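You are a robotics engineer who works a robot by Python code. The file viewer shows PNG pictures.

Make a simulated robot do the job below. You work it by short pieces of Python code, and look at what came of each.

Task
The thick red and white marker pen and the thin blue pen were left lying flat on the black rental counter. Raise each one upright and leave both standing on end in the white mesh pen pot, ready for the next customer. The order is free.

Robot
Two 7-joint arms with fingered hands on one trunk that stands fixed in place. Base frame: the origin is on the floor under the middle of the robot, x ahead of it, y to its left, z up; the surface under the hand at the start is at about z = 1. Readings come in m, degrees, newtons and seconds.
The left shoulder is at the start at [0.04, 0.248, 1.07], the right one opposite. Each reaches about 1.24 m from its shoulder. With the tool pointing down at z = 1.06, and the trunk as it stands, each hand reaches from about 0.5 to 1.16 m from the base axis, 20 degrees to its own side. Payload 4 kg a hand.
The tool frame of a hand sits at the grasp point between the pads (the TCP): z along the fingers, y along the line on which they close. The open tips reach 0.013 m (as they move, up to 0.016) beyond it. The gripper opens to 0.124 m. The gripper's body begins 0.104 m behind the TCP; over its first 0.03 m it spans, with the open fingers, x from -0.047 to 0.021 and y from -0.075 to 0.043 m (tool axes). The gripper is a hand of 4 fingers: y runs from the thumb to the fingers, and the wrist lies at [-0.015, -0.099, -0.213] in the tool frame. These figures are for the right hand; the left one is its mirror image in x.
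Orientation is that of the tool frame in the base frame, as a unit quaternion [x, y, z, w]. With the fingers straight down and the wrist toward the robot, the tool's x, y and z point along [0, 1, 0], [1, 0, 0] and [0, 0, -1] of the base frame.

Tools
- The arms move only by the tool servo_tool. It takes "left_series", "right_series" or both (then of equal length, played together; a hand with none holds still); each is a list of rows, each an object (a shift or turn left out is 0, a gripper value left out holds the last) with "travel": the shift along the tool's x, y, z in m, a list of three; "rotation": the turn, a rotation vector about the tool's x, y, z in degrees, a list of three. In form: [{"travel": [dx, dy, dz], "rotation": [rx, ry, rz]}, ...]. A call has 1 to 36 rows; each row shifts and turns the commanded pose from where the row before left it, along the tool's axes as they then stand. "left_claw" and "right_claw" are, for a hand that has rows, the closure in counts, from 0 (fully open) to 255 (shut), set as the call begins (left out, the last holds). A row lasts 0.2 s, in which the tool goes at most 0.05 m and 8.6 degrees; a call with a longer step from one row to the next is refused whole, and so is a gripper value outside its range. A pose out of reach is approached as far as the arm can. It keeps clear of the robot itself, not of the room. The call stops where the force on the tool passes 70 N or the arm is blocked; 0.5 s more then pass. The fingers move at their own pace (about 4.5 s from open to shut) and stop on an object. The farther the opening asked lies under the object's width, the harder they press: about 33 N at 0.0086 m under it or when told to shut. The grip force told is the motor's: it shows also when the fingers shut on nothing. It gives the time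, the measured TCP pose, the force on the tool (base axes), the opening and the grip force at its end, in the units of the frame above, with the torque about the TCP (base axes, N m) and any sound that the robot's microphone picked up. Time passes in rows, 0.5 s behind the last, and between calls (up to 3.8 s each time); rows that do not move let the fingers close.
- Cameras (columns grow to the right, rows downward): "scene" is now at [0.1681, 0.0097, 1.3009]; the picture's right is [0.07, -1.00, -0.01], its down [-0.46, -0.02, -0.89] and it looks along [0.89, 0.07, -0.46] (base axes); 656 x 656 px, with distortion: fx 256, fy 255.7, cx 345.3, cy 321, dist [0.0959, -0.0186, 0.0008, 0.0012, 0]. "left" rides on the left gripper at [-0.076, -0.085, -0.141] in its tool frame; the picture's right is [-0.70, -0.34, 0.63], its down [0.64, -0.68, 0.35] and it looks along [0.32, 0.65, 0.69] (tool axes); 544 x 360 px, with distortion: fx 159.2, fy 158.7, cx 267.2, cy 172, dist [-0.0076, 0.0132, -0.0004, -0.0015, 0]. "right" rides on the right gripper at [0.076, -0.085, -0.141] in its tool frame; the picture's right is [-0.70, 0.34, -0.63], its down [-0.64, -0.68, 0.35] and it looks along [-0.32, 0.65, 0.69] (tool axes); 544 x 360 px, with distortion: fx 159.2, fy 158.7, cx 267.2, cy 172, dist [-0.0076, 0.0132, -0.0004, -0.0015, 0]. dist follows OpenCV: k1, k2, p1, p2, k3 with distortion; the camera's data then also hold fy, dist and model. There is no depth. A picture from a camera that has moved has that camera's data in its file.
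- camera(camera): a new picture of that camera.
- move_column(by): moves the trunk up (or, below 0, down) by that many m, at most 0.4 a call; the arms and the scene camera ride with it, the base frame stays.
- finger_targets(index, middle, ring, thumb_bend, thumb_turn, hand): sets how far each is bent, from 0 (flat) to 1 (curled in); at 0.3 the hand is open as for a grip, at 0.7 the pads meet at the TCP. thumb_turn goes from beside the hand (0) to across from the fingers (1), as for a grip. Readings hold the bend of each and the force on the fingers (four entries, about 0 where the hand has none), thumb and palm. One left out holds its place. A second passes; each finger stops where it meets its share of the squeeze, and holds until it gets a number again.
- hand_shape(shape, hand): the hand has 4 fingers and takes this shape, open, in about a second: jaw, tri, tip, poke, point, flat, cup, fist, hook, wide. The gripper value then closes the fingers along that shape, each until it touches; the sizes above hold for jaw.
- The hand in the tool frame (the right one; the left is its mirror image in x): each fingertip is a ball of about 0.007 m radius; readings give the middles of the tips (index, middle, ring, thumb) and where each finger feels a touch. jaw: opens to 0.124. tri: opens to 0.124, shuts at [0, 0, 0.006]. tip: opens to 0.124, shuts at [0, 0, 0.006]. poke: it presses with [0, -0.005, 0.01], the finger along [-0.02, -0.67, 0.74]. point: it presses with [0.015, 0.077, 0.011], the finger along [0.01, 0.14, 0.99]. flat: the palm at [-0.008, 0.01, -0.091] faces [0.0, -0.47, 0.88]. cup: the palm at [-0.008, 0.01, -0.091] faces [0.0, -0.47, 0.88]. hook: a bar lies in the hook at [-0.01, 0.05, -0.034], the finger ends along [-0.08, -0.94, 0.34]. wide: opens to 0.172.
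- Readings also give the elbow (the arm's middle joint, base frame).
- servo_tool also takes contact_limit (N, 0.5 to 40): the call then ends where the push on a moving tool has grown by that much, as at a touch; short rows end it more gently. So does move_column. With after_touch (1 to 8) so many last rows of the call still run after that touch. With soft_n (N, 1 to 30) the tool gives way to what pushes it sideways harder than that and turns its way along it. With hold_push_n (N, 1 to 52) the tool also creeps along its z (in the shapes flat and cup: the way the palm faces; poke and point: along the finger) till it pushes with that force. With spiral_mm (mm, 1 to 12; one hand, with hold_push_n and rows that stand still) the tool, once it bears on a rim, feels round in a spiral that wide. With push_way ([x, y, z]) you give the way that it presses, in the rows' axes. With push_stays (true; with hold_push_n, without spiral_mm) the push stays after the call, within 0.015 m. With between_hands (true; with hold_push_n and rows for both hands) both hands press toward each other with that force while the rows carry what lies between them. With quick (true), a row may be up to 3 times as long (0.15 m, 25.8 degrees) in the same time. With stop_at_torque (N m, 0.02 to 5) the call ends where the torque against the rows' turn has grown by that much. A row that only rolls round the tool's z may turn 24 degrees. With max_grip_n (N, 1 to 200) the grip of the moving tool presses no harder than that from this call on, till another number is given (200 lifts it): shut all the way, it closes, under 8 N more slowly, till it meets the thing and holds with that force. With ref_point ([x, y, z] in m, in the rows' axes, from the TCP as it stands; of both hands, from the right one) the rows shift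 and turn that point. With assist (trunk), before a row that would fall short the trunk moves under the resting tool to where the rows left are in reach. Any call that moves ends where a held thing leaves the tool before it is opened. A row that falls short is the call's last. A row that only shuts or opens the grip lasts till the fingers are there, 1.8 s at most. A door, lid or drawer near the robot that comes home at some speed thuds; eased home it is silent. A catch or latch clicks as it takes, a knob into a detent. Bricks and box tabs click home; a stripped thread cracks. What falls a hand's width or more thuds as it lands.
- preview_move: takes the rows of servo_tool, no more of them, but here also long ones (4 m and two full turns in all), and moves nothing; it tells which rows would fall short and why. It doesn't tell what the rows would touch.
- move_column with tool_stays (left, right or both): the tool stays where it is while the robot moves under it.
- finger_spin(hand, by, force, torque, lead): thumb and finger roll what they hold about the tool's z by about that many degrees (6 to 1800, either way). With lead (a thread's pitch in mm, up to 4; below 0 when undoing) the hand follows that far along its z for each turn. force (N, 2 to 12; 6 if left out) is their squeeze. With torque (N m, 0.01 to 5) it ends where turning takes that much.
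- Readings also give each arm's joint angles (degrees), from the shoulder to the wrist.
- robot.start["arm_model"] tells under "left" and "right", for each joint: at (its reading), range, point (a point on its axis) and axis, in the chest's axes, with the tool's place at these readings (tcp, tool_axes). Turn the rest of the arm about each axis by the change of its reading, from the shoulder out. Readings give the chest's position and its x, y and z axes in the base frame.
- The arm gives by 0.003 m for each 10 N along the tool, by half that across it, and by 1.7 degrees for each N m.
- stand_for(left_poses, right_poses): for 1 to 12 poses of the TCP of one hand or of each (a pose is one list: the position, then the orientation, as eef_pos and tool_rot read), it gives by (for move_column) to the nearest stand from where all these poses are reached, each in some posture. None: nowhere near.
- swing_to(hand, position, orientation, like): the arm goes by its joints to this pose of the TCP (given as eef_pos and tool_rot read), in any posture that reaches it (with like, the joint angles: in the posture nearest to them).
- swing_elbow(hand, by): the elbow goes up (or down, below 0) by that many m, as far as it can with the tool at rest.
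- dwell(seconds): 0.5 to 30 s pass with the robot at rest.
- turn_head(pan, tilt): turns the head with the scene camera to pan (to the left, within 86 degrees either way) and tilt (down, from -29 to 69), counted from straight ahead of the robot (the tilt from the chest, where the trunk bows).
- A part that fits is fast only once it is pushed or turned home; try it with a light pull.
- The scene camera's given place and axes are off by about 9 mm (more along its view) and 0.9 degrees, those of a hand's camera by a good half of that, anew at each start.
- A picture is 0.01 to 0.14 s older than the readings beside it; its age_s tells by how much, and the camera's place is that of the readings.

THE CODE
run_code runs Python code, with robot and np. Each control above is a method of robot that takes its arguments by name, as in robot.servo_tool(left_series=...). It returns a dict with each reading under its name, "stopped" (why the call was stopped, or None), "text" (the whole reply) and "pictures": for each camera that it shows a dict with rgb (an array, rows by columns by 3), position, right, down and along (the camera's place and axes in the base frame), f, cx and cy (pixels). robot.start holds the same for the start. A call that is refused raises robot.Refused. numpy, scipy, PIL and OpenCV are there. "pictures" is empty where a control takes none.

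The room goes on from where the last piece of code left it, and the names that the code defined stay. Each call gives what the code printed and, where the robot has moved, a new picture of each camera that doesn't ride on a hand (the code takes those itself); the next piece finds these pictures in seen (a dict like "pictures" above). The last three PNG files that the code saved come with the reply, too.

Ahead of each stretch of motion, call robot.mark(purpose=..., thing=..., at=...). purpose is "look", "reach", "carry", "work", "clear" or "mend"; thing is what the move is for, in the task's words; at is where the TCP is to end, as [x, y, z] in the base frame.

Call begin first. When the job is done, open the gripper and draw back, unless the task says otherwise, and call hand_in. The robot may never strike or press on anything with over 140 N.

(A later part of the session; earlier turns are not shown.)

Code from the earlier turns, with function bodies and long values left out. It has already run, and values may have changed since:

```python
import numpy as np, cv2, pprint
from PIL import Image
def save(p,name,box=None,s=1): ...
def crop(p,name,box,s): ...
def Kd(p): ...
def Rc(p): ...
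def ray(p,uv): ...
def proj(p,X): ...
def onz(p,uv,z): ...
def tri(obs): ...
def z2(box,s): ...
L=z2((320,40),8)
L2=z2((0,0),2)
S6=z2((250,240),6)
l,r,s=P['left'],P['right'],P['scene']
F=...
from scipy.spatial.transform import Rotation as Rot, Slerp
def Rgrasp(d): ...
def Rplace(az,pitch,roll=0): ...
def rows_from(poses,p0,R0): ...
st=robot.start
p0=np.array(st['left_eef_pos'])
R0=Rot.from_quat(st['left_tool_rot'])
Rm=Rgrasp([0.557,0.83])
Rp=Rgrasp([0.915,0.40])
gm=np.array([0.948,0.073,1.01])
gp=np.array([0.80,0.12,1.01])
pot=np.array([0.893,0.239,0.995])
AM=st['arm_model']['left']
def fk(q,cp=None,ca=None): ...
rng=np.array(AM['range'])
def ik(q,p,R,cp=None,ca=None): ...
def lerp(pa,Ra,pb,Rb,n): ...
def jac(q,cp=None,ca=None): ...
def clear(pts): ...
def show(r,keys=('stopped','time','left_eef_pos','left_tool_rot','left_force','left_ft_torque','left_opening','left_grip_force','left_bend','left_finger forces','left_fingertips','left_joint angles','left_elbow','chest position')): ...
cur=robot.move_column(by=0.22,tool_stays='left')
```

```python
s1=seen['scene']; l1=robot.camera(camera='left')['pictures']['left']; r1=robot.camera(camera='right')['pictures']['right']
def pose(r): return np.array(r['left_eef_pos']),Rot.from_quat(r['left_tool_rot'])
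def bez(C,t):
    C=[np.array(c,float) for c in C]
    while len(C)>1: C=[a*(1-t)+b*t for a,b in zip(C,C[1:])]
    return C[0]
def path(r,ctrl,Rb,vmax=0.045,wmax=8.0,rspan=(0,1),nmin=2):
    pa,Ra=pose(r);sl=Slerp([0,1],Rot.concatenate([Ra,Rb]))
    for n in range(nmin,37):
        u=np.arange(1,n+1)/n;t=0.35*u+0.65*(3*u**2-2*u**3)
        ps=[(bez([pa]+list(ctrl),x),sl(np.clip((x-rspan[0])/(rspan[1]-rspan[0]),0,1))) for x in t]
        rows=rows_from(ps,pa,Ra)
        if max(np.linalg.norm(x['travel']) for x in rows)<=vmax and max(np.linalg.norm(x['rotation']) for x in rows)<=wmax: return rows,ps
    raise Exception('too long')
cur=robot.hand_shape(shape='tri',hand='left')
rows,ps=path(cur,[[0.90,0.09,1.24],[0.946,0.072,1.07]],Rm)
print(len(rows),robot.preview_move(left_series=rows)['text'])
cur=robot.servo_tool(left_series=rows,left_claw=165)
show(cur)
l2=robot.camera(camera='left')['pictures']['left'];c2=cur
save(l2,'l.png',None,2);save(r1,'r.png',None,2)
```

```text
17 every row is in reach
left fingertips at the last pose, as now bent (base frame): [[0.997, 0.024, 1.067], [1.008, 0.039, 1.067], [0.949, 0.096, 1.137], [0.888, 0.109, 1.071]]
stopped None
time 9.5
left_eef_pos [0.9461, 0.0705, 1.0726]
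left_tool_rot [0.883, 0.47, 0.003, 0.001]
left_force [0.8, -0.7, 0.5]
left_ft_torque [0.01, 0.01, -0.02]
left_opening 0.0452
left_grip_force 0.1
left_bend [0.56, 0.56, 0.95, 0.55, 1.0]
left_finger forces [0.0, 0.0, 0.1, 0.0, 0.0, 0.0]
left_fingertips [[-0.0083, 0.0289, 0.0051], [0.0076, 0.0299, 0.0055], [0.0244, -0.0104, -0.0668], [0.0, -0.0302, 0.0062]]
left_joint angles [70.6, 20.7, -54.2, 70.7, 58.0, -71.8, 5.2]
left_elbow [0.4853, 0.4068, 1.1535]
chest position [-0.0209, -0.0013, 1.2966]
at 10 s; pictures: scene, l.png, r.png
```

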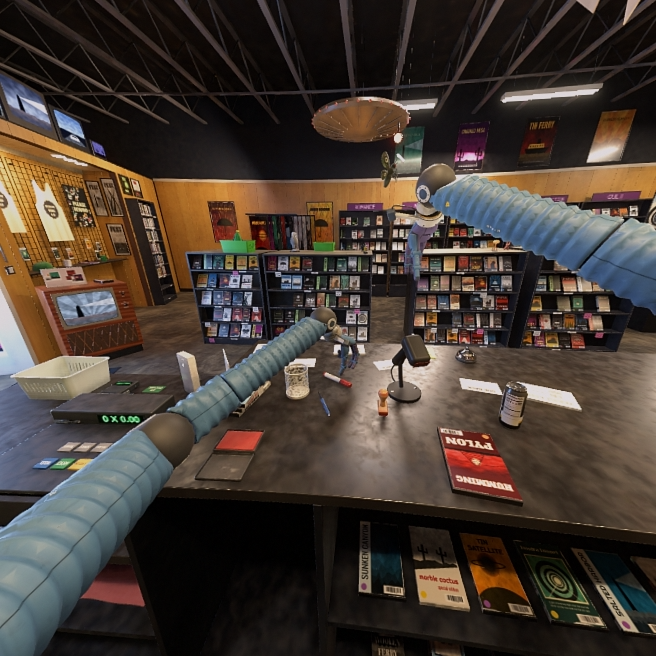

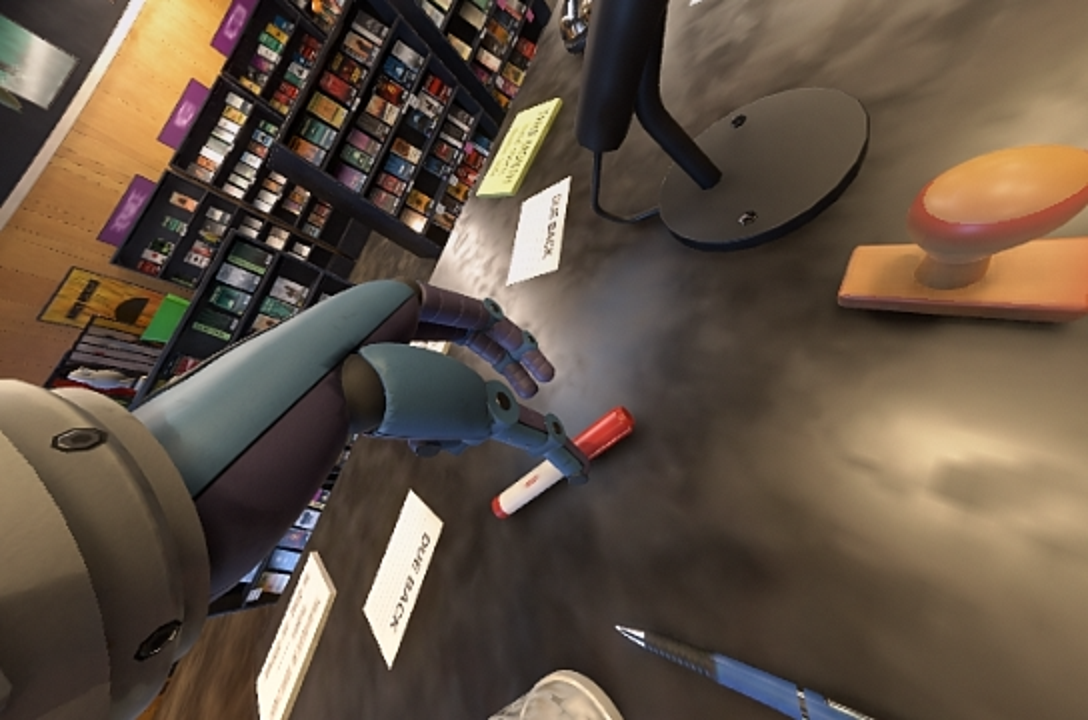

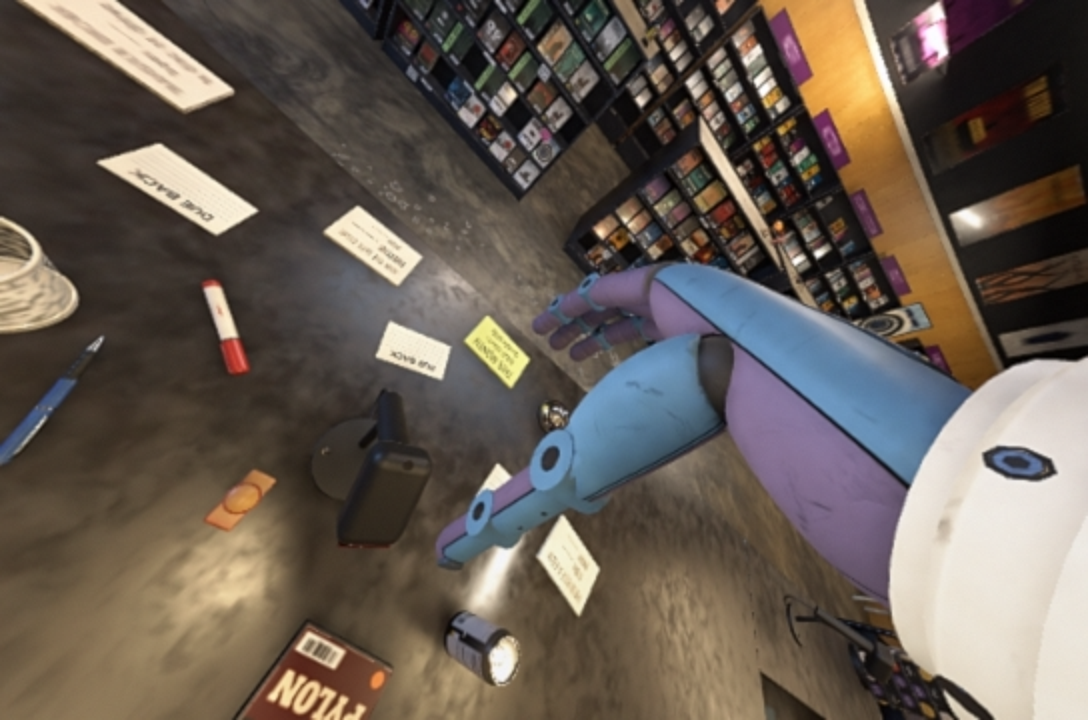

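```python
from PIL import ImageDraw
def cropm(p,name,box,s,pts=(),lines=()):
    im=Image.fromarray(np.array(p['rgb']).astype(np.uint8)).crop(box)
    im=im.resize((im.width*s,im.height*s),Image.BICUBIC);d=ImageDraw.Draw(im)
    f=lambda X:[((u+.5-box[0])*s,(v+.5-box[1])*s) for u,v in proj(p,np.array(X))]
    if len(pts):
        for x,y in f(pts): d.ellipse([x-3,y-3,x+3,y+3],fill=(0,255,0))
    for ln in lines: d.line(f(ln),fill=(0,255,255),width=1)
    im.save(name)
def tips(r):
    p,R=pose(r);return p+R.apply(np.array(r['left_fingertips']))
cropm(l2,'a.png',(220,160,340,270),9,tips(cur)[[0,1,3]])
cropm(l2,'b.png',(160,230,460,360),4)
cropm(l2,'c.png',(220,30,460,170),5)
```

```text
at 10 s; pictures: a.png, b.png, c.png
```

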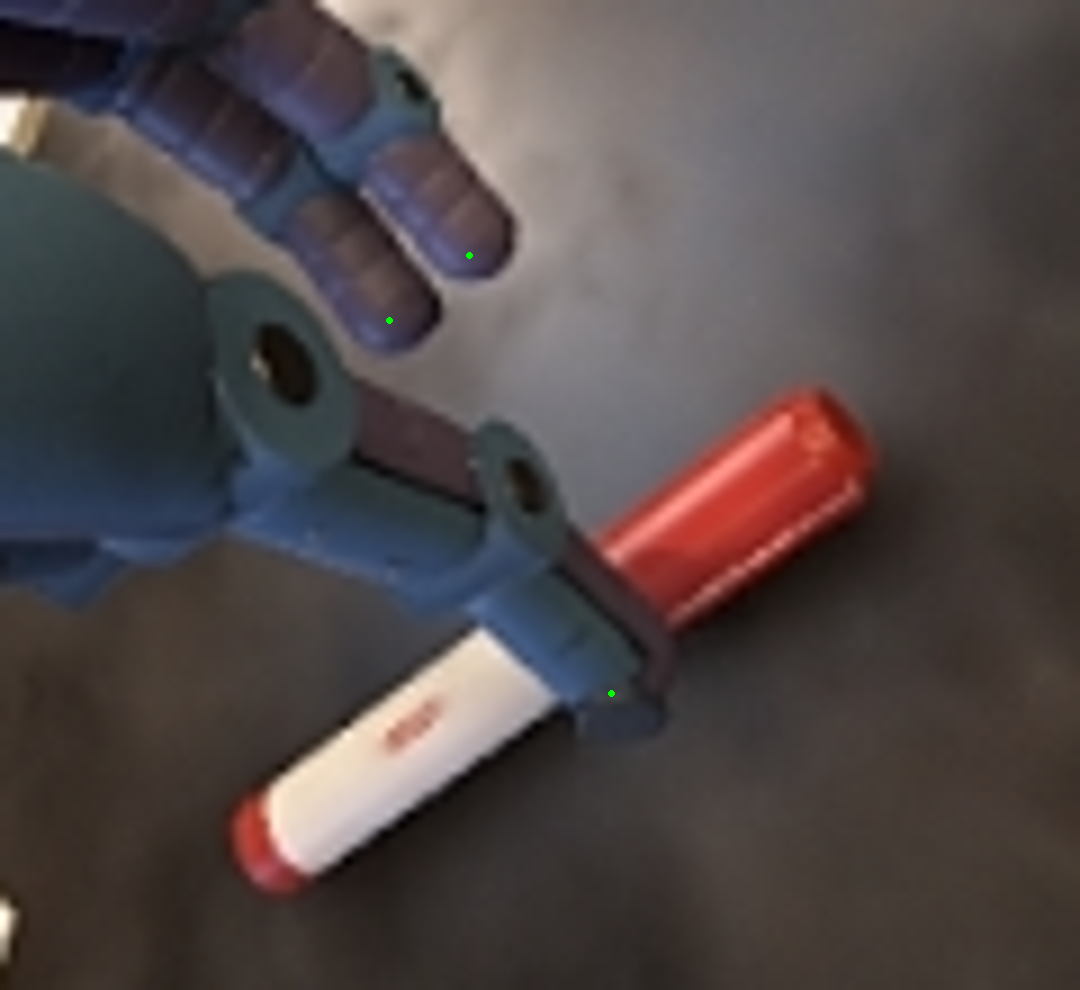

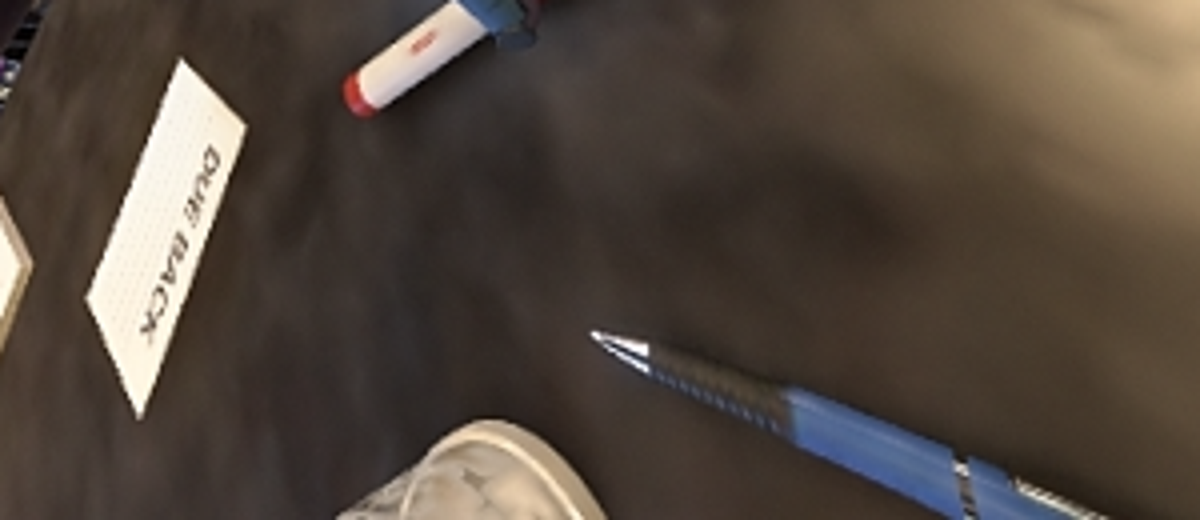

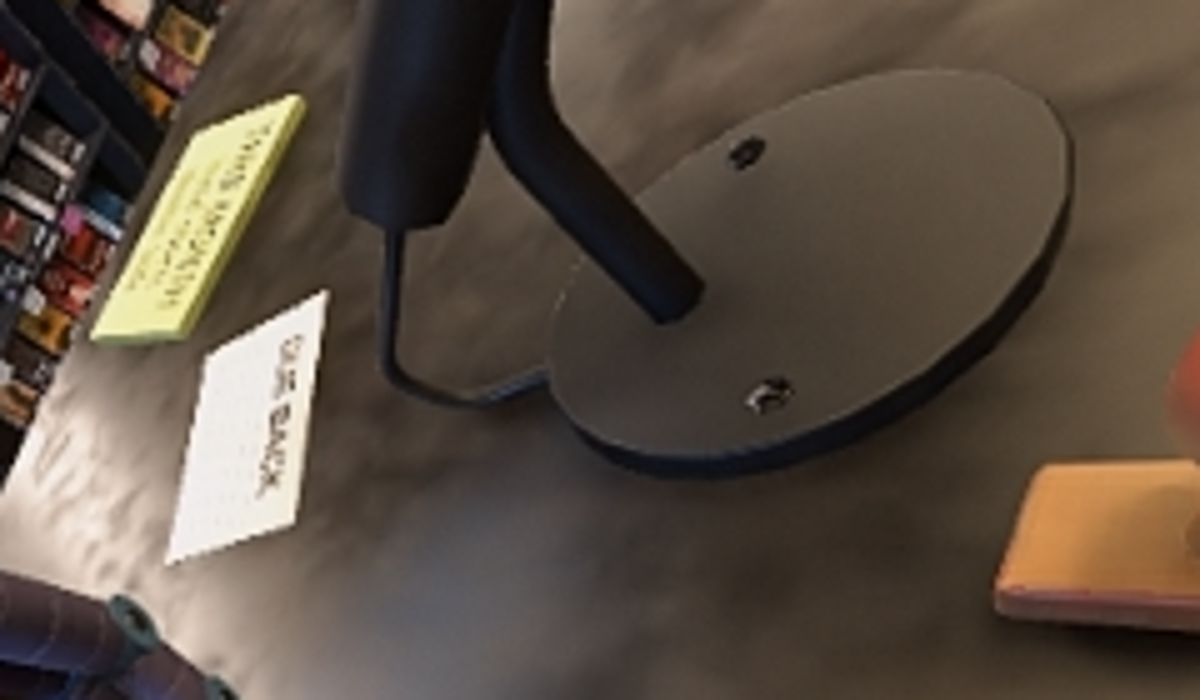

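```python
from scipy.optimize import least_squares
A=z2((220,160),9);B=z2((160,230),4);C=z2((220,30),5)
for p in(l,l1,l2):p['cam']=0
for p in(r,r1):p['cam']=1
for p in(s,s1):p['cam']=2
G={k:list(v) for k,v in F.items() if k not in('stamp_top',)}
G['m_tail']+=[(l2,A(262,850)),(r1,L2(211,282))]
G['m_cap']+=[(l2,A(838,432)),(r1,L2(239,372))]
G['p_tip']+=[(l2,B(590,333)),(r1,L2(104,336))]
G['p_blue0']+=[(l2,B(790,416)),(r1,L2(68,378))]
G['p_ring']=[(l,L(820,530)),(l2,B(963,483))]
G['p_cone']=[(l,L(557,524)),(l2,B(649,358))]
G['card1a']+=[(l2,B(248,127)),(r1,L2(218,235))]
G['card1b']+=[(l2,B(182,57)),(r1,L2(259,211))]
G['card1c']=[(l,L2(582,234)),(l2,B(85,298)),(r1,L2(160,143))]
G['card1d']=[(l,L2(603,250)),(l2,B(140,420)),(r1,L2(97,163))]
G['card2a']+=[(l2,C(166,565)),(r1,L2(392,321))]
G['card2b']=[(l,L2(820,35)),(l2,C(294,526)),(r,L2(428,300)),(r1,L2(375,357))]
G['card2c']=[(l2,C(328,288)),(r,L2(508,339)),(r1,L2(442,380))]
G['screw']=[(l2,C(768,396)),(r,L2(371,424)),(s,S6(900,349))]
fixed=[(l2,A(470,238),tips(c2)[0]),(l2,A(394,310),tips(c2)[1])]
def adj(p,th):
    t=th[6*p['cam']:6*p['cam']+6];R=Rc(p);R2=R@Rot.from_rotvec(t[3:]).as_matrix()
    q=dict(p);q['position']=p['position']+R@t[:3];q['right'],q['down'],q['along']=R2.T;return q
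def bundle(G,fixed,zt=None):
    keys=list(G);X0=np.array([tri(G[k])[0] for k in keys])
    sig=np.r_[[.003]*3,[.0055]*3,[.003]*3,[.0055]*3,[.005,.005,.008],[.009]*3]
    def res(v):
        th=v[:18];z=v[18];X=v[19:].reshape(-1,3);o=[th/sig]
        for k,x in zip(keys,X):
            for p,uv in G[k]: o.append((proj(adj(p,th),x)[0]-uv)/.6)
            if k.startswith('card'):o.append([(x[2]-z)/.0005])
        for p,uv,x in fixed:o.append((proj(adj(p,th),x)[0]-uv)/1.)
        if zt:o.append([(z-zt)/.001])
        return np.concatenate(o)
    so=least_squares(res,np.r_[np.zeros(18),.995,X0.ravel()],loss='soft_l1',x_scale=.01)
    print('rms',np.sqrt(np.mean(so.fun**2)),'z',so.x[18]);print(so.x[:18].reshape(3,6))
    return so.x[:18],dict(zip(keys,so.x[19:].reshape(-1,3)))
TH,XX=bundle(G,fixed)
for k in XX:print(k,XX[k],[np.round(proj(adj(p,TH),XX[k])[0]-uv,1).tolist() for p,uv in G[k]])
```

```text
rms 0.5233298728520169 z 0.9961527105309685
[[ 0.0001  0.0007 -0.0031 -0.0047 -0.0019 -0.0019]
 [ 0.0032  0.0021  0.0019 -0.002   0.0042  0.004 ]
 [ 0.0019  0.0009 -0.0046  0.0066 -0.0046 -0.0038]]
m_tail [1.0133 0.1653 1.0047] [[-0.2, 0.2], [0.0, 0.9], [0.8, -0.3], [-0.4, 0.1], [-0.3, -0.1]]
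m_mid [0.9638 0.0926 1.0049] [[-0.5, -0.1], [-0.2, 0.2], [0.6, -0.0]]
m_cap [0.9354 0.0518 1.0061] [[-0.1, -0.1], [-0.1, -0.3], [-0.4, -0.1], [0.4, 0.0], [0.6, 0.1]]
p_tip [0.8989 0.1678 0.999 ] [[-0.1, -0.3], [-0.3, 0.1], [0.1, -0.2], [-0.2, -0.0]]
p_blue0 [0.8513 0.1464 1.0002] [[-0.0, -0.1], [0.7, 0.4], [-0.1, 0.1], [-0.0, 0.0]]
p_end [0.7682 0.1083 1.001 ] [[-0.0, -0.2], [-0.3, 0.2]]
pot_top [0.8877 0.2408 1.0913] [[-0.0, -0.0], [-0.0, 0.0]]
pot_bot [0.8885 0.2412 1.0012] [[-0.0, 0.3], [0.3, -0.2]]
card1a [1.0798 0.219  0.9961] [[0.6, -0.0], [-0.2, 0.2], [-0.8, -0.1], [-0.5, -0.4], [-0.1, -0.1]]
card1b [1.155  0.2267 0.9962] [[0.2, -0.2], [0.5, 0.3], [-0.3, 0.1], [-0.3, 0.5], [-0.2, -0.1]]
card2a [ 1.146  -0.0374  0.9961] [[0.2, -0.0], [0.0, -0.6], [0.0, 0.2], [-0.1, -0.4], [-0.4, 0.0]]
pad_a [1.2047 0.1508 0.9981] [[1.3, 0.7], [0.3, -0.3], [-0.1, -0.2]]
pad_b [1.2141 0.0005 0.9992] [[0.2, 0.2], [0.2, -0.0], [-0.3, -0.1]]
p_ring [0.8233 0.1325 0.999 ] [[0.2, 0.1], [-0.1, 0.0]]
p_cone [0.8823 0.1604 1.    ] [[-0.5, -0.3], [0.2, -0.0]]
card1c [1.1436 0.3551 0.9962] [[-0.3, -0.3], [0.3, 0.2], [0.1, -0.0]]
card1d [1.0653 0.3463 0.9961] [[0.0, -0.5], [0.2, 0.1], [-0.0, -0.3]]
card2b [ 1.0711 -0.0608  0.9962] [[-0.1, 0.1], [-0.0, -0.0], [-0.3, 0.5], [0.4, -0.3]]
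card2c [ 1.1137 -0.1834  0.9962] [[0.0, 0.8], [0.1, 0.3], [0.4, 0.1]]
screw [ 0.9055 -0.0999  1.0078] [[0.1, 0.1], [0.0, -0.3], [0.3, -0.1]]
at 10 s; pictures: none, as the robot has not moved
```

```python
dm=XX['m_tail']-XX['m_cap'];Lm=np.linalg.norm(dm);dm/=Lm
Rm=Rgrasp(dm);gm=XX['m_cap']+0.022*dm;gm[2]=1.009
robot.mark(purpose='reach',thing='thick red and white marker pen',at=gm.tolist())
rows,ps=path(cur,[gm+[0,0,.02],gm],Rm,vmax=.012)
cur=robot.servo_tool(left_series=rows,contact_limit=4)
show(cur)
l3=robot.camera(camera='left')['pictures']['left'];l3['cam']=0
cropm(adj(l3,TH),'a.png',(190,140,330,270),8,list(tips(cur)[[0,1,3]])+[XX['m_cap'],XX['m_tail']])
```

```text
stopped stopped in row 8 (left hand): the force on the tool changed by as much as was asked; the commanded pose now lies on the row's line, as far along as the tool got
time 12.9
left_eef_pos [0.9474, 0.0691, 1.0135]
left_tool_rot [0.885, 0.466, -0.001, -0.003]
left_force [1.9, 0.3, 2.6]
left_ft_torque [0.0, -0.01, 0.01]
left_opening 0.044
left_grip_force 0.0
left_bend [0.56, 0.56, 0.95, 0.56, 1.0]
left_finger forces [1.9, 0.0, 0.0, 0.1, 0.9, 0.0]
left_fingertips [[-0.008, 0.0287, 0.0053], [0.0094, 0.0299, 0.0052], [0.0244, -0.0104, -0.0668], [0.0, -0.0302, 0.0062]]
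left_joint angles [67.4, 20.1, -54.5, 68.9, 57.0, -68.7, 3.3]
left_elbow [0.4803, 0.3998, 1.1272]
chest position [-0.021, -0.0014, 1.2966]
at 13 s; pictures: scene, a.png
```

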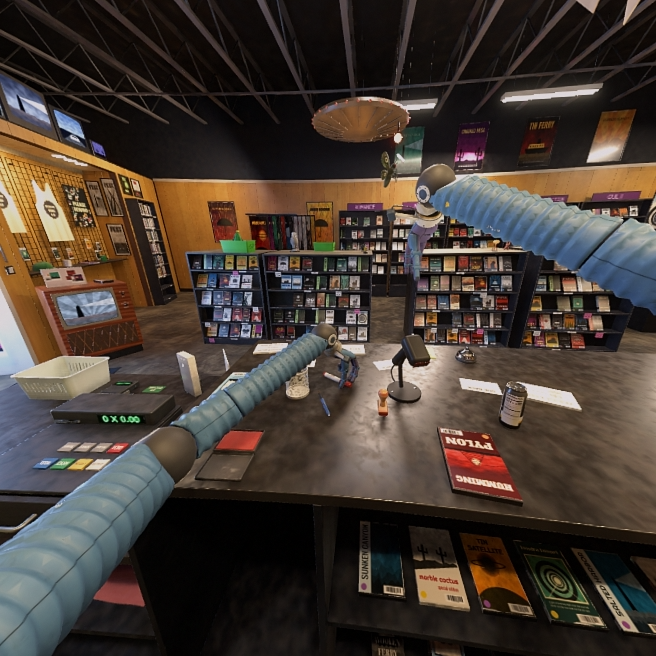

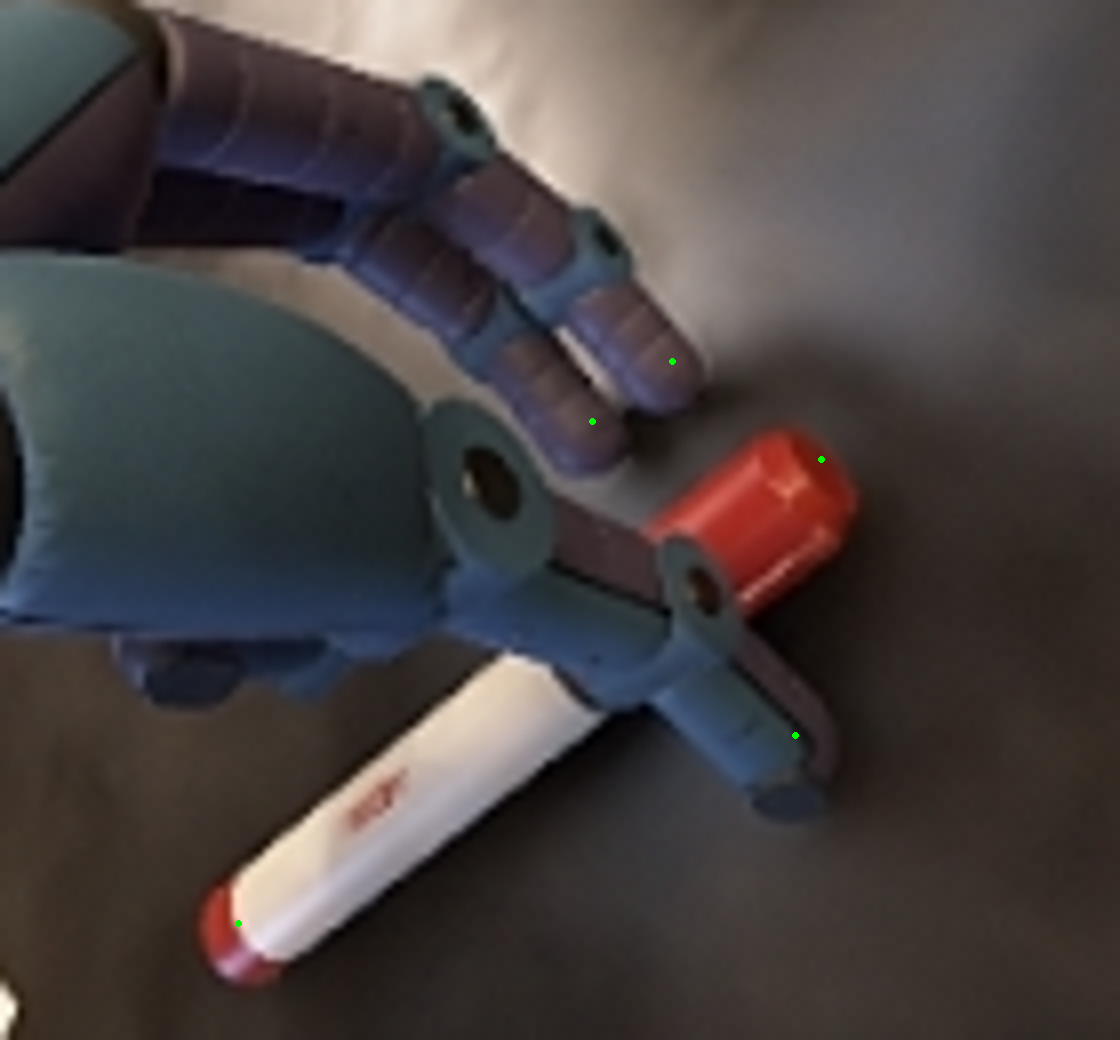

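```python
c3=cur
Z={'travel':[0,0,0]}
cur=robot.servo_tool(left_series=[{'travel':[0,0,-0.0012]}]+[Z]*6,left_claw=255,max_grip_n=12)
print('\n'.join(x for x in cur['text'].split('\n') if not x.startswith('right')))
l4=robot.camera(camera='left')['pictures']['left'];l4['cam']=0
cropm(l4,'a.png',(190,140,330,270),8,list(tips(cur)[[0,1,3]]))
```

```text
time: 14.9
left_eef_pos: [0.9463, 0.0686, 1.0141]
left_tool_rot: [0.885, 0.466, -0.001, -0.003]
left_force: [0.8, -0.1, 2.0]
left_mean force: [-0.13, 0.38, 0.95]
left_ft_torque: [0.01, 0.01, 0.07]
left_opening: 0.0176
left_grip_force: 12.9
left_shape: tri
left_bend: [0.64, 0.64, 1.0, 0.64, 1.0]
left_finger forces: [5.8, 6.2, 0.1, 0.0, 12.2, 0.0]
left_fingertips: [[-0.009, 0.0155, 0.0047], [0.0089, 0.016, 0.0056], [0.0243, -0.0094, -0.076], [0.0016, -0.0165, 0.0068]]
left_touch: [[-0.0097, 0.0123, 0.0034], [0.0071, 0.011, 0.0047], -, [0.0, -0.0092, 0.0016]]
left_joint angles: [67.3, 20.2, -54.5, 69.1, 57.0, -68.8, 3.4]
left_elbow: [0.4773, 0.3994, 1.1277]
left joints allow a turn about the tool's z of: [80.0, -140.0]
trunk travel left (down, up): [-0.453, 0.025]
chest position: [-0.021, -0.0014, 1.2966]
chest axes: [[1.0, 0.0, -0.0084], [0.0, 1.0, 0.0004], [0.0084, -0.0004, 1.0]]
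head pan, tilt: [4.1, 18.8]
at 15 s; pictures: scene, a.png
```

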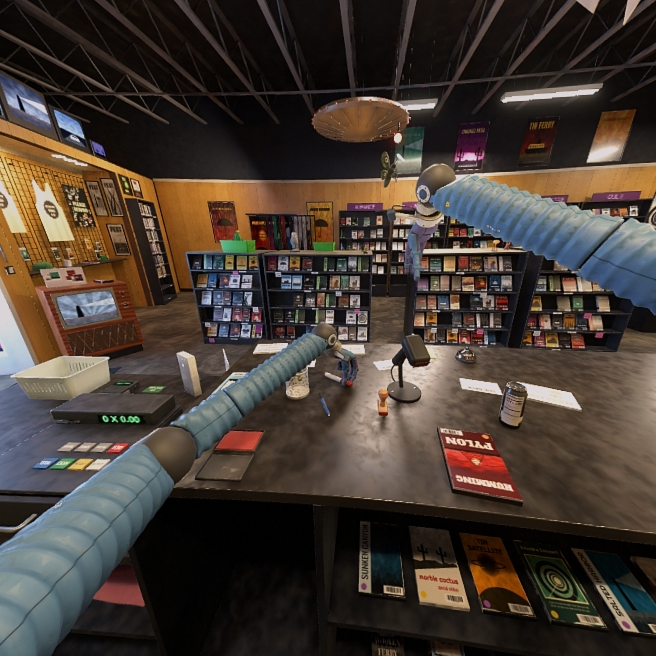

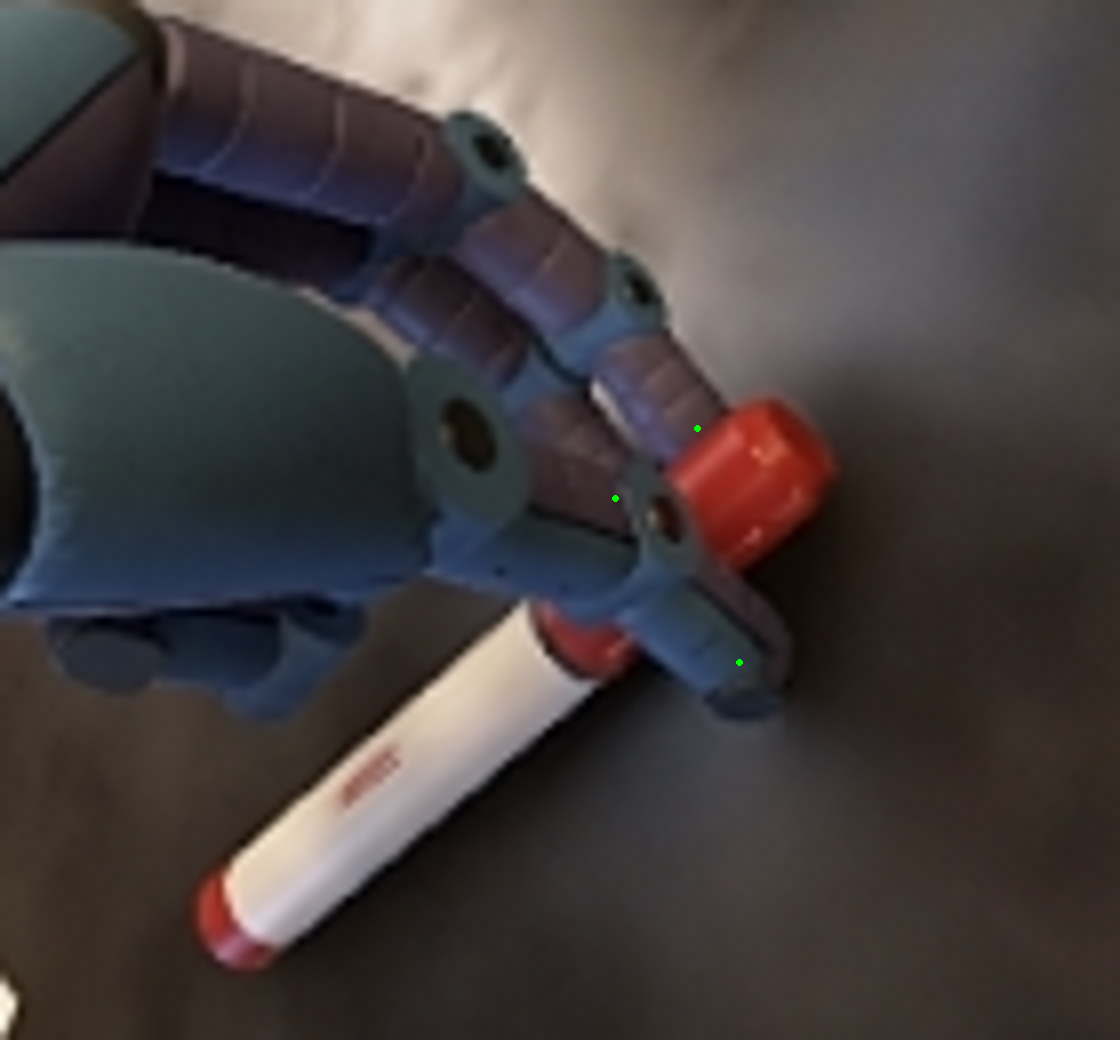

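```python
c4=cur
TH,XX=bundle(G,fixed,zt=0.9995)
for k in('m_cap','m_tail','p_tip','p_end','p_ring','pot_top','pot_bot'):print(k,XX[k])
def circ(P):
    P=np.array(P);c=np.linalg.lstsq(np.c_[2*P[:,:2],np.ones(len(P))],(P[:,:2]**2).sum(1),rcond=None)[0];return c[:2],np.sqrt(c[2]+c[:2]@c[:2])
rim=[L(*u) for u in[(102,580),(130,510),(200,442),(300,412),(370,428),(395,490),(365,560),(290,620),(180,650),(120,630)]]
print('rim',circ([onz(adj(l,TH),u,XX['pot_top'][2]) for u in rim]))
bot=[L(*u) for u in[(187,735),(215,780),(290,795),(380,755),(440,690),(440,630),(385,590),(200,675)]]
print('bot',circ([onz(adj(l,TH),u,XX['pot_bot'][2]) for u in bot]))
pot=np.r_[XX['pot_top'][:2],0.999]
cp,ca=cur['chest position'],cur['chest axes']
for az,pt in((-40,15),(-55,15),(-55,22),(-70,15),(-70,22),(-90,20)):
    Rq=Rplace(az,pt);q=np.array(cur['left_joint angles']);pa,Ra=pose(cur)
    for pb,Rb in[(pot+[0,0,.25],Rq),(pot+[0,0,.125],Rq)]:
        for p,R in lerp(pa,Ra,pb,Rb,10): q=ik(q,p,R,cp,ca)
        pa,Ra=pb,Rb;pts=fk(q,cp,ca)[2]
        print(az,pt,q.round(0),'elbow',pts[3].round(3),'wrist',pts[5].round(3),round(clear(pts),3))
```

```text
rms 0.5365889605776752 z 0.9991585570427995
[[ 0.0001  0.0003 -0.0058 -0.0049 -0.0026 -0.0015]
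 [ 0.0034  0.0023 -0.0001 -0.002   0.004   0.0033]
 [ 0.0019  0.0002 -0.0046  0.0079 -0.0048 -0.0037]]
m_cap [0.9334 0.0517 1.0088]
m_tail [1.0111 0.1649 1.0074]
p_tip [0.897  0.1675 1.0017]
p_end [0.7665 0.108  1.0036]
p_ring [0.8216 0.1322 1.0017]
pot_top [0.886  0.2401 1.0936]
pot_bot [0.8868 0.2406 1.0037]
rim (array([0.8889, 0.2419]), np.float64(0.04020834619131227))
bot (array([0.8909, 0.2412]), np.float64(0.04023250894396551))
-40 15 [ 40.  24. -14. 107.  12. -64. 101.] elbow [0.348 0.449 0.956] wrist [0.662 0.299 1.29 ] 0.094
-40 15 [ 30.  23. -14. 105.   8. -53. 103.] elbow [0.285 0.443 0.901] wrist [0.662 0.299 1.165] 0.053
-55 15 [ 42.  30. -15. 103.  35. -55.  90.] elbow [0.341 0.499 0.984] wrist [0.684 0.355 1.29 ] 0.106
-55 15 [ 32.  29. -15. 101.  33. -45.  87.] elbow [0.287 0.493 0.931] wrist [0.685 0.355 1.165] 0.059
-55 22 [ 46.  33. -19. 102.  36. -61.  89.] elbow [0.353 0.517 1.012] wrist [0.688 0.35  1.315] 0.12
-55 22 [ 36.  32. -19. 101.  32. -51.  88.] elbow [0.3   0.513 0.956] wrist [0.688 0.35  1.19 ] 0.076
-70 15 [ 45.  35. -18.  96.  61. -50.  71.] elbow [0.345 0.531 1.018] wrist [0.721 0.403 1.29 ] 0.116
-70 15 [ 36.  34. -18.  94.  63. -41.  64.] elbow [0.3   0.525 0.966] wrist [0.721 0.403 1.165] 0.064
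-70 22 [ 48.  36. -21.  95.  59. -55.  71.] elbow [0.355 0.54  1.039] wrist [0.723 0.397 1.315] 0.13
-70 22 [ 39.  35. -21.  94.  59. -46.  66.] elbow [0.31  0.536 0.985] wrist [0.723 0.397 1.19 ] 0.08
-90 20 [ 53.  34. -21.  82.  87. -60.  43.] elbow [0.381 0.528 1.062] wrist [0.787 0.446 1.308] 0.125
-90 20 [ 44.  33. -20.  81.  89. -56.  34.] elbow [0.345 0.518 1.005] wrist [0.787 0.446 1.183] 0.071
at 15 s; pictures: none, as the robot has not moved
```

```python
pot=np.array([0.888,0.241,0.999]);RIM=1.095
def potdist(X):
    X=np.atleast_2d(X);return np.hypot(np.maximum(0,np.linalg.norm(X[:,:2]-pot[:2],axis=1)-.042),np.maximum(0,X[:,2]-RIM)).min()
AZ=-68;Rq=Rplace(AZ,15);hz=np.array([np.cos(np.radians(AZ)),np.sin(np.radians(AZ)),0]);hy=np.cross([0,0,1],hz)
tailT=np.array([0.116,0,0.003])
hov=pot+[0,0,0.128]-0.012*hz-Rq.apply(tailT)
pa,Ra=pose(cur)
rows,ps=path(cur,[pa+[0,0,.17],hov+[0.01,-0.06,0.03],hov],Rq,vmax=.035,wmax=7.5,rspan=(0.08,1))
print(len(rows),hov,robot.preview_move(left_series=rows)['text'])
for p,R in ps: print(p.round(3),(p+R.apply(tailT)).round(3),round(potdist(p+R.apply(np.linspace([0,0,0],tailT,10))),3),round(potdist(p+R.apply([[.047,-.075,-.11],[.047,.04,-.1],[.035,0,-.06]])),3))
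```

```text
18 [0.8937 0.227  1.2398] every row is in reach
left fingertips at the last pose, as now bent (base frame): [[0.911, 0.228, 1.246], [0.909, 0.232, 1.23], [0.855, 0.299, 1.235], [0.881, 0.217, 1.236]]
[0.946 0.069 1.027] [1.012 0.164 1.024] 0.104 0.067
[0.946 0.07  1.044] [1.011 0.165 1.041] 0.103 0.079
[0.945 0.072 1.066] [1.008 0.169 1.059] 0.098 0.09
[0.943 0.076 1.089] [1.002 0.175 1.074] 0.09 0.101
[0.941 0.081 1.114] [0.994 0.182 1.089] 0.079 0.114
[0.938 0.089 1.138] [0.984 0.19  1.104] 0.067 0.121
[0.934 0.1   1.162] [0.973 0.199 1.117] 0.057 0.126
[0.929 0.112 1.183] [0.962 0.208 1.127] 0.05 0.132
[0.924 0.125 1.202] [0.949 0.217 1.136] 0.047 0.139
[0.918 0.14  1.217] [0.937 0.225 1.141] 0.047 0.145
[0.913 0.155 1.229] [0.926 0.233 1.144] 0.049 0.15
[0.908 0.169 1.238] [0.915 0.239 1.145] 0.05 0.152
[0.904 0.183 1.243] [0.906 0.244 1.144] 0.049 0.151
[0.901 0.196 1.245] [0.899 0.247 1.142] 0.047 0.147
[0.898 0.207 1.246] [0.893 0.25  1.138] 0.043 0.142
[0.896 0.216 1.244] [0.888 0.251 1.134] 0.039 0.136
[0.894 0.222 1.242] [0.885 0.252 1.13 ] 0.035 0.131
[0.894 0.227 1.24 ] [0.884 0.252 1.127] 0.032 0.127
at 15 s; pictures: scene
```

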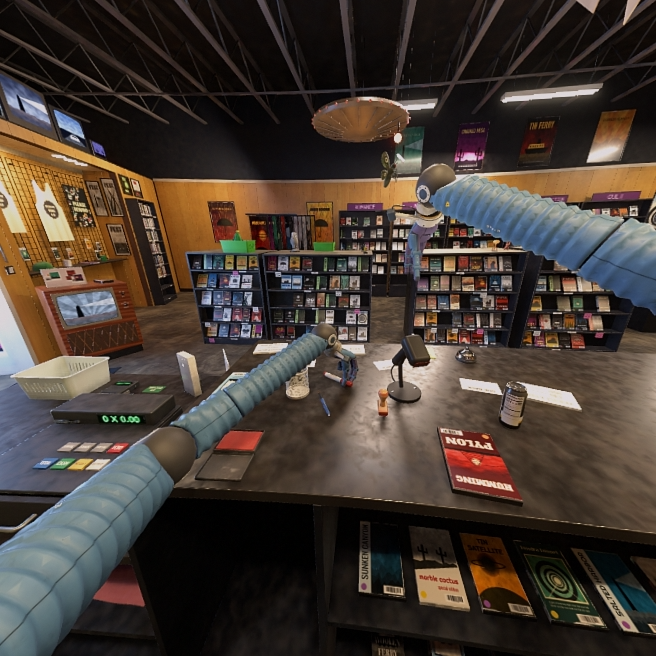

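```python
robot.mark(purpose='carry',thing='thick red and white marker pen',at=[0.894,0.227,1.12])
cur=robot.servo_tool(left_series=rows);c5=cur
show(cur)
def pic(c):
    p=robot.camera(camera=c)['pictures'][c];p['cam']={'left':0,'right':1,'scene':2}[c];return p
l5,s5,r5=pic('left'),pic('scene'),pic('right')
th=np.linspace(0,2*np.pi,40)
ring=lambda z,rad=.04:np.c_[pot[0]+rad*np.cos(th),pot[1]+rad*np.sin(th),np.full(40,z)]
p,R=pose(cur)
cropm(adj(l5,TH),'a.png',(150,140,330,310),6,[p+R.apply(tailT)],[ring(1.094),ring(1.003)])
cropm(adj(s5,TH),'b.png',(220,280,380,420),7,[p+R.apply(tailT)],[ring(1.094),ring(1.003)])
```

```text
stopped None
time 19.6
left_eef_pos [0.8927, 0.2297, 1.2397]
left_tool_rot [0.443, 0.659, -0.341, 0.504]
left_force [-0.6, -0.9, -0.2]
left_ft_torque [-0.03, -0.01, -0.01]
left_opening 0.0171
left_grip_force 11.7
left_bend [0.64, 0.64, 1.0, 0.64, 1.0]
left_finger forces [5.6, 6.5, 0.0, 0.0, 11.9, 0.0]
left_fingertips [[-0.009, 0.0155, 0.0047], [0.009, 0.0149, 0.004], [0.0239, -0.0055, -0.0801], [0.0016, -0.0165, 0.0068]]
left_joint angles [44.6, 32.1, -16.9, 97.1, 54.9, -51.2, 74.4]
left_elbow [0.3477, 0.5132, 1.005]
chest position [-0.0226, 0.0021, 1.2949]
at 20 s; pictures: scene, a.png, b.png
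```

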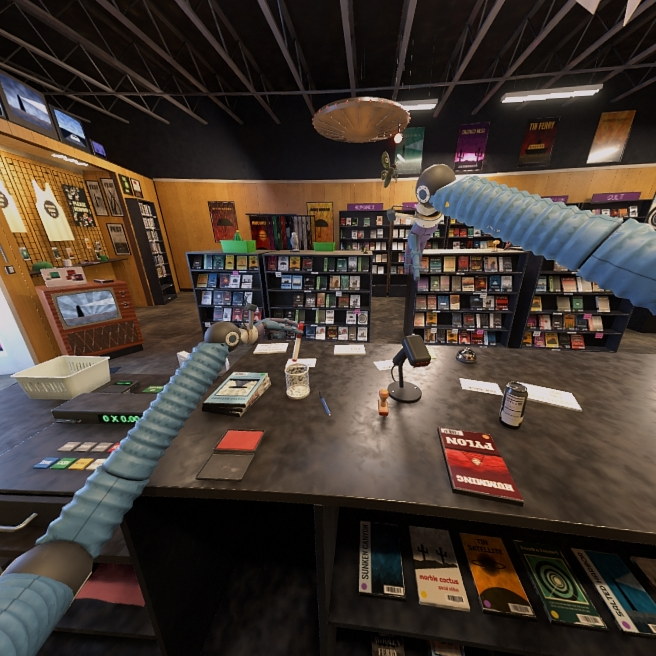

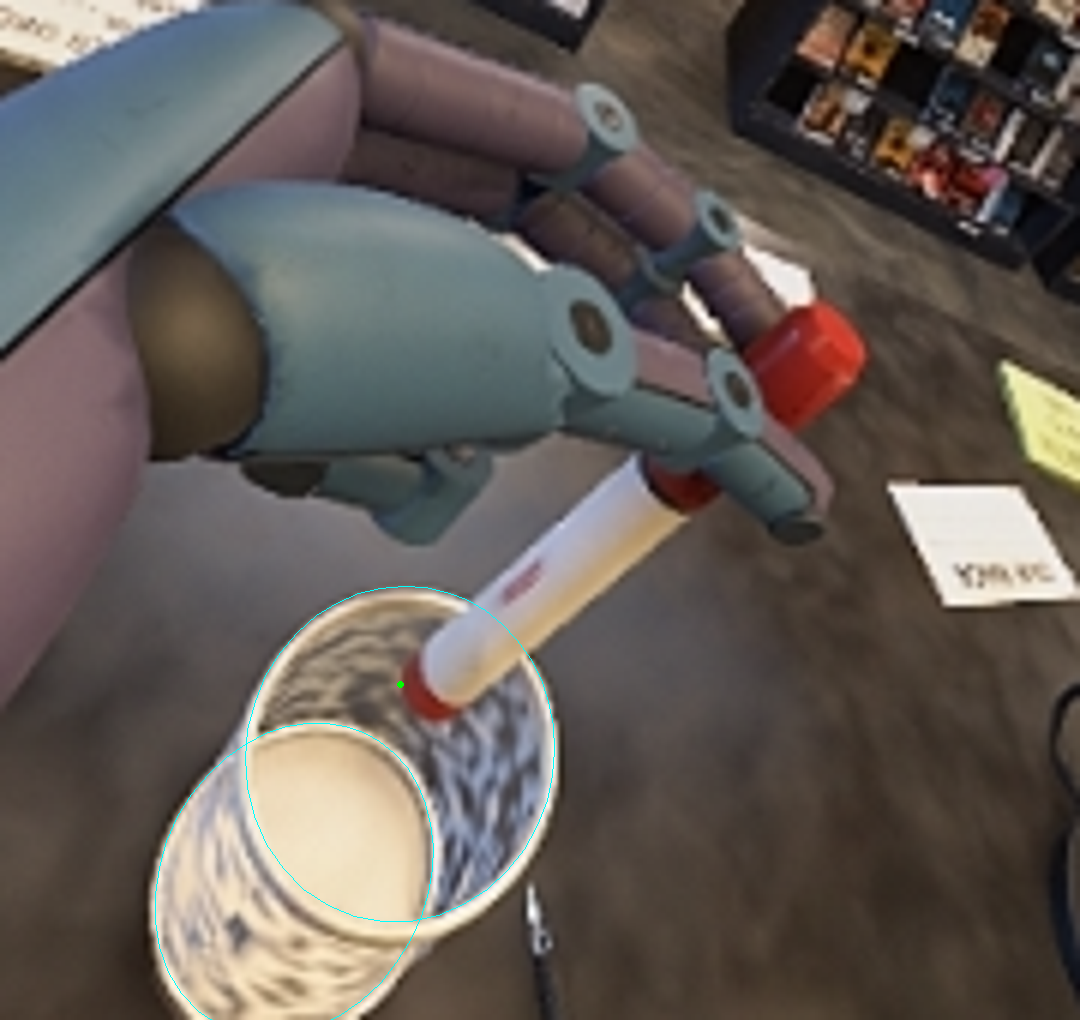

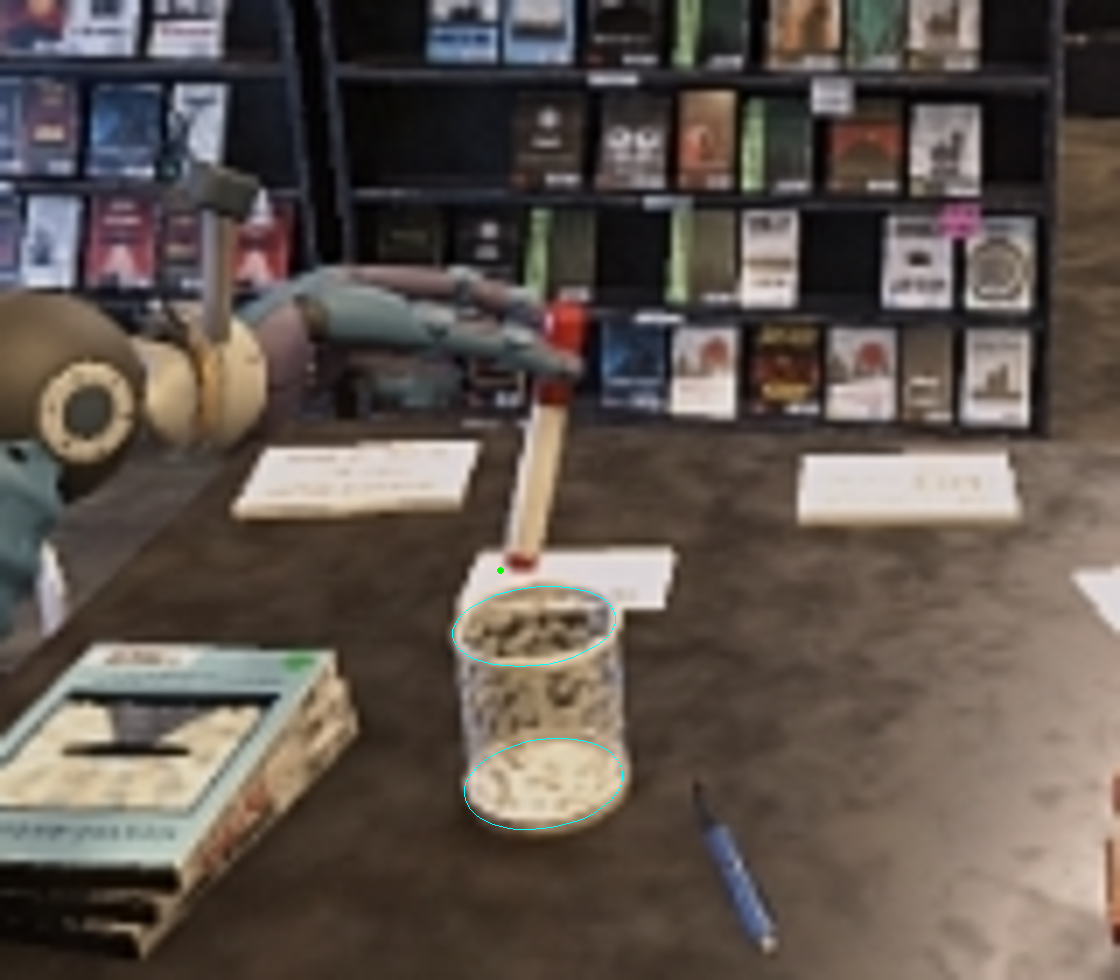

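```python
A5=z2((150,140),6);S5=z2((220,280),7)
p,R=pose(cur);la=adj(l5,TH);sa=adj(s5,TH)
X,e=tri([(la,A5(425,690)),(sa,S5(521,563))]);print('tail',X,e,R.inv().apply(X-p))
X2,e=tri([(la,A5(838,335)),(sa,S5(567,306))]);print('cap',X2,e,R.inv().apply(X2-p),np.linalg.norm(X-X2))
for u in[(280,478),(470,468),(412,520)]:
    o,v=ray(la,A5(*u));o=R.inv().apply(o-p);v=R.inv().apply(v)
    print(u,[(o+v*(x-o[0])/v[0]).round(3) for x in(.017,.024,.033)])
rim5=[A5(*u) for u in[(405,593),(490,615),(545,690),(555,780),(510,875),(400,935),(300,905),(245,820),(255,710),(320,622)]]
for z in(1.092,1.096,1.10):print(z,circ([onz(la,u,z) for u in rim5]),circ([onz(adj(l,TH),u,z) for u in rim]))
save(r5,'r.png',(0,0,200,200),5)
```

```text
tail [0.8833 0.2471 1.1288] [array([ 1.9, -0.9]), array([-0.7,  0.5])] [ 0.1122 -0.0018  0.0099]
cap [0.8995 0.2197 1.2585] [array([ 1.1, -1.1]), array([-0.2,  0.5])] [-0.0212  0.0025  0.0066] 0.13358369804615317
(280, 478) [array([ 0.017, -0.021, -0.086]), array([ 0.024, -0.016, -0.081]), array([ 0.033, -0.009, -0.076])]
(470, 468) [array([ 0.017, -0.014, -0.056]), array([ 0.024, -0.009, -0.049]), array([ 0.033, -0.002, -0.041])]
(412, 520) [array([ 0.017, -0.024, -0.068]), array([ 0.024, -0.019, -0.062]), array([ 0.033, -0.013, -0.055])]
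1.092 (array([0.8869, 0.24  ]), np.float64(0.04065595184771675)) (array([0.8903, 0.2413]), np.float64(0.04040456466896887))
1.096 (array([0.885, 0.241]), np.float64(0.04003138483149237)) (array([0.8868, 0.2427]), np.float64(0.039921030898214034))
1.1 (array([0.8832, 0.242 ]), np.float64(0.03940681781525087)) (array([0.8834, 0.2441]), np.float64(0.03943749712746558))
at 20 s; pictures: r.png
```

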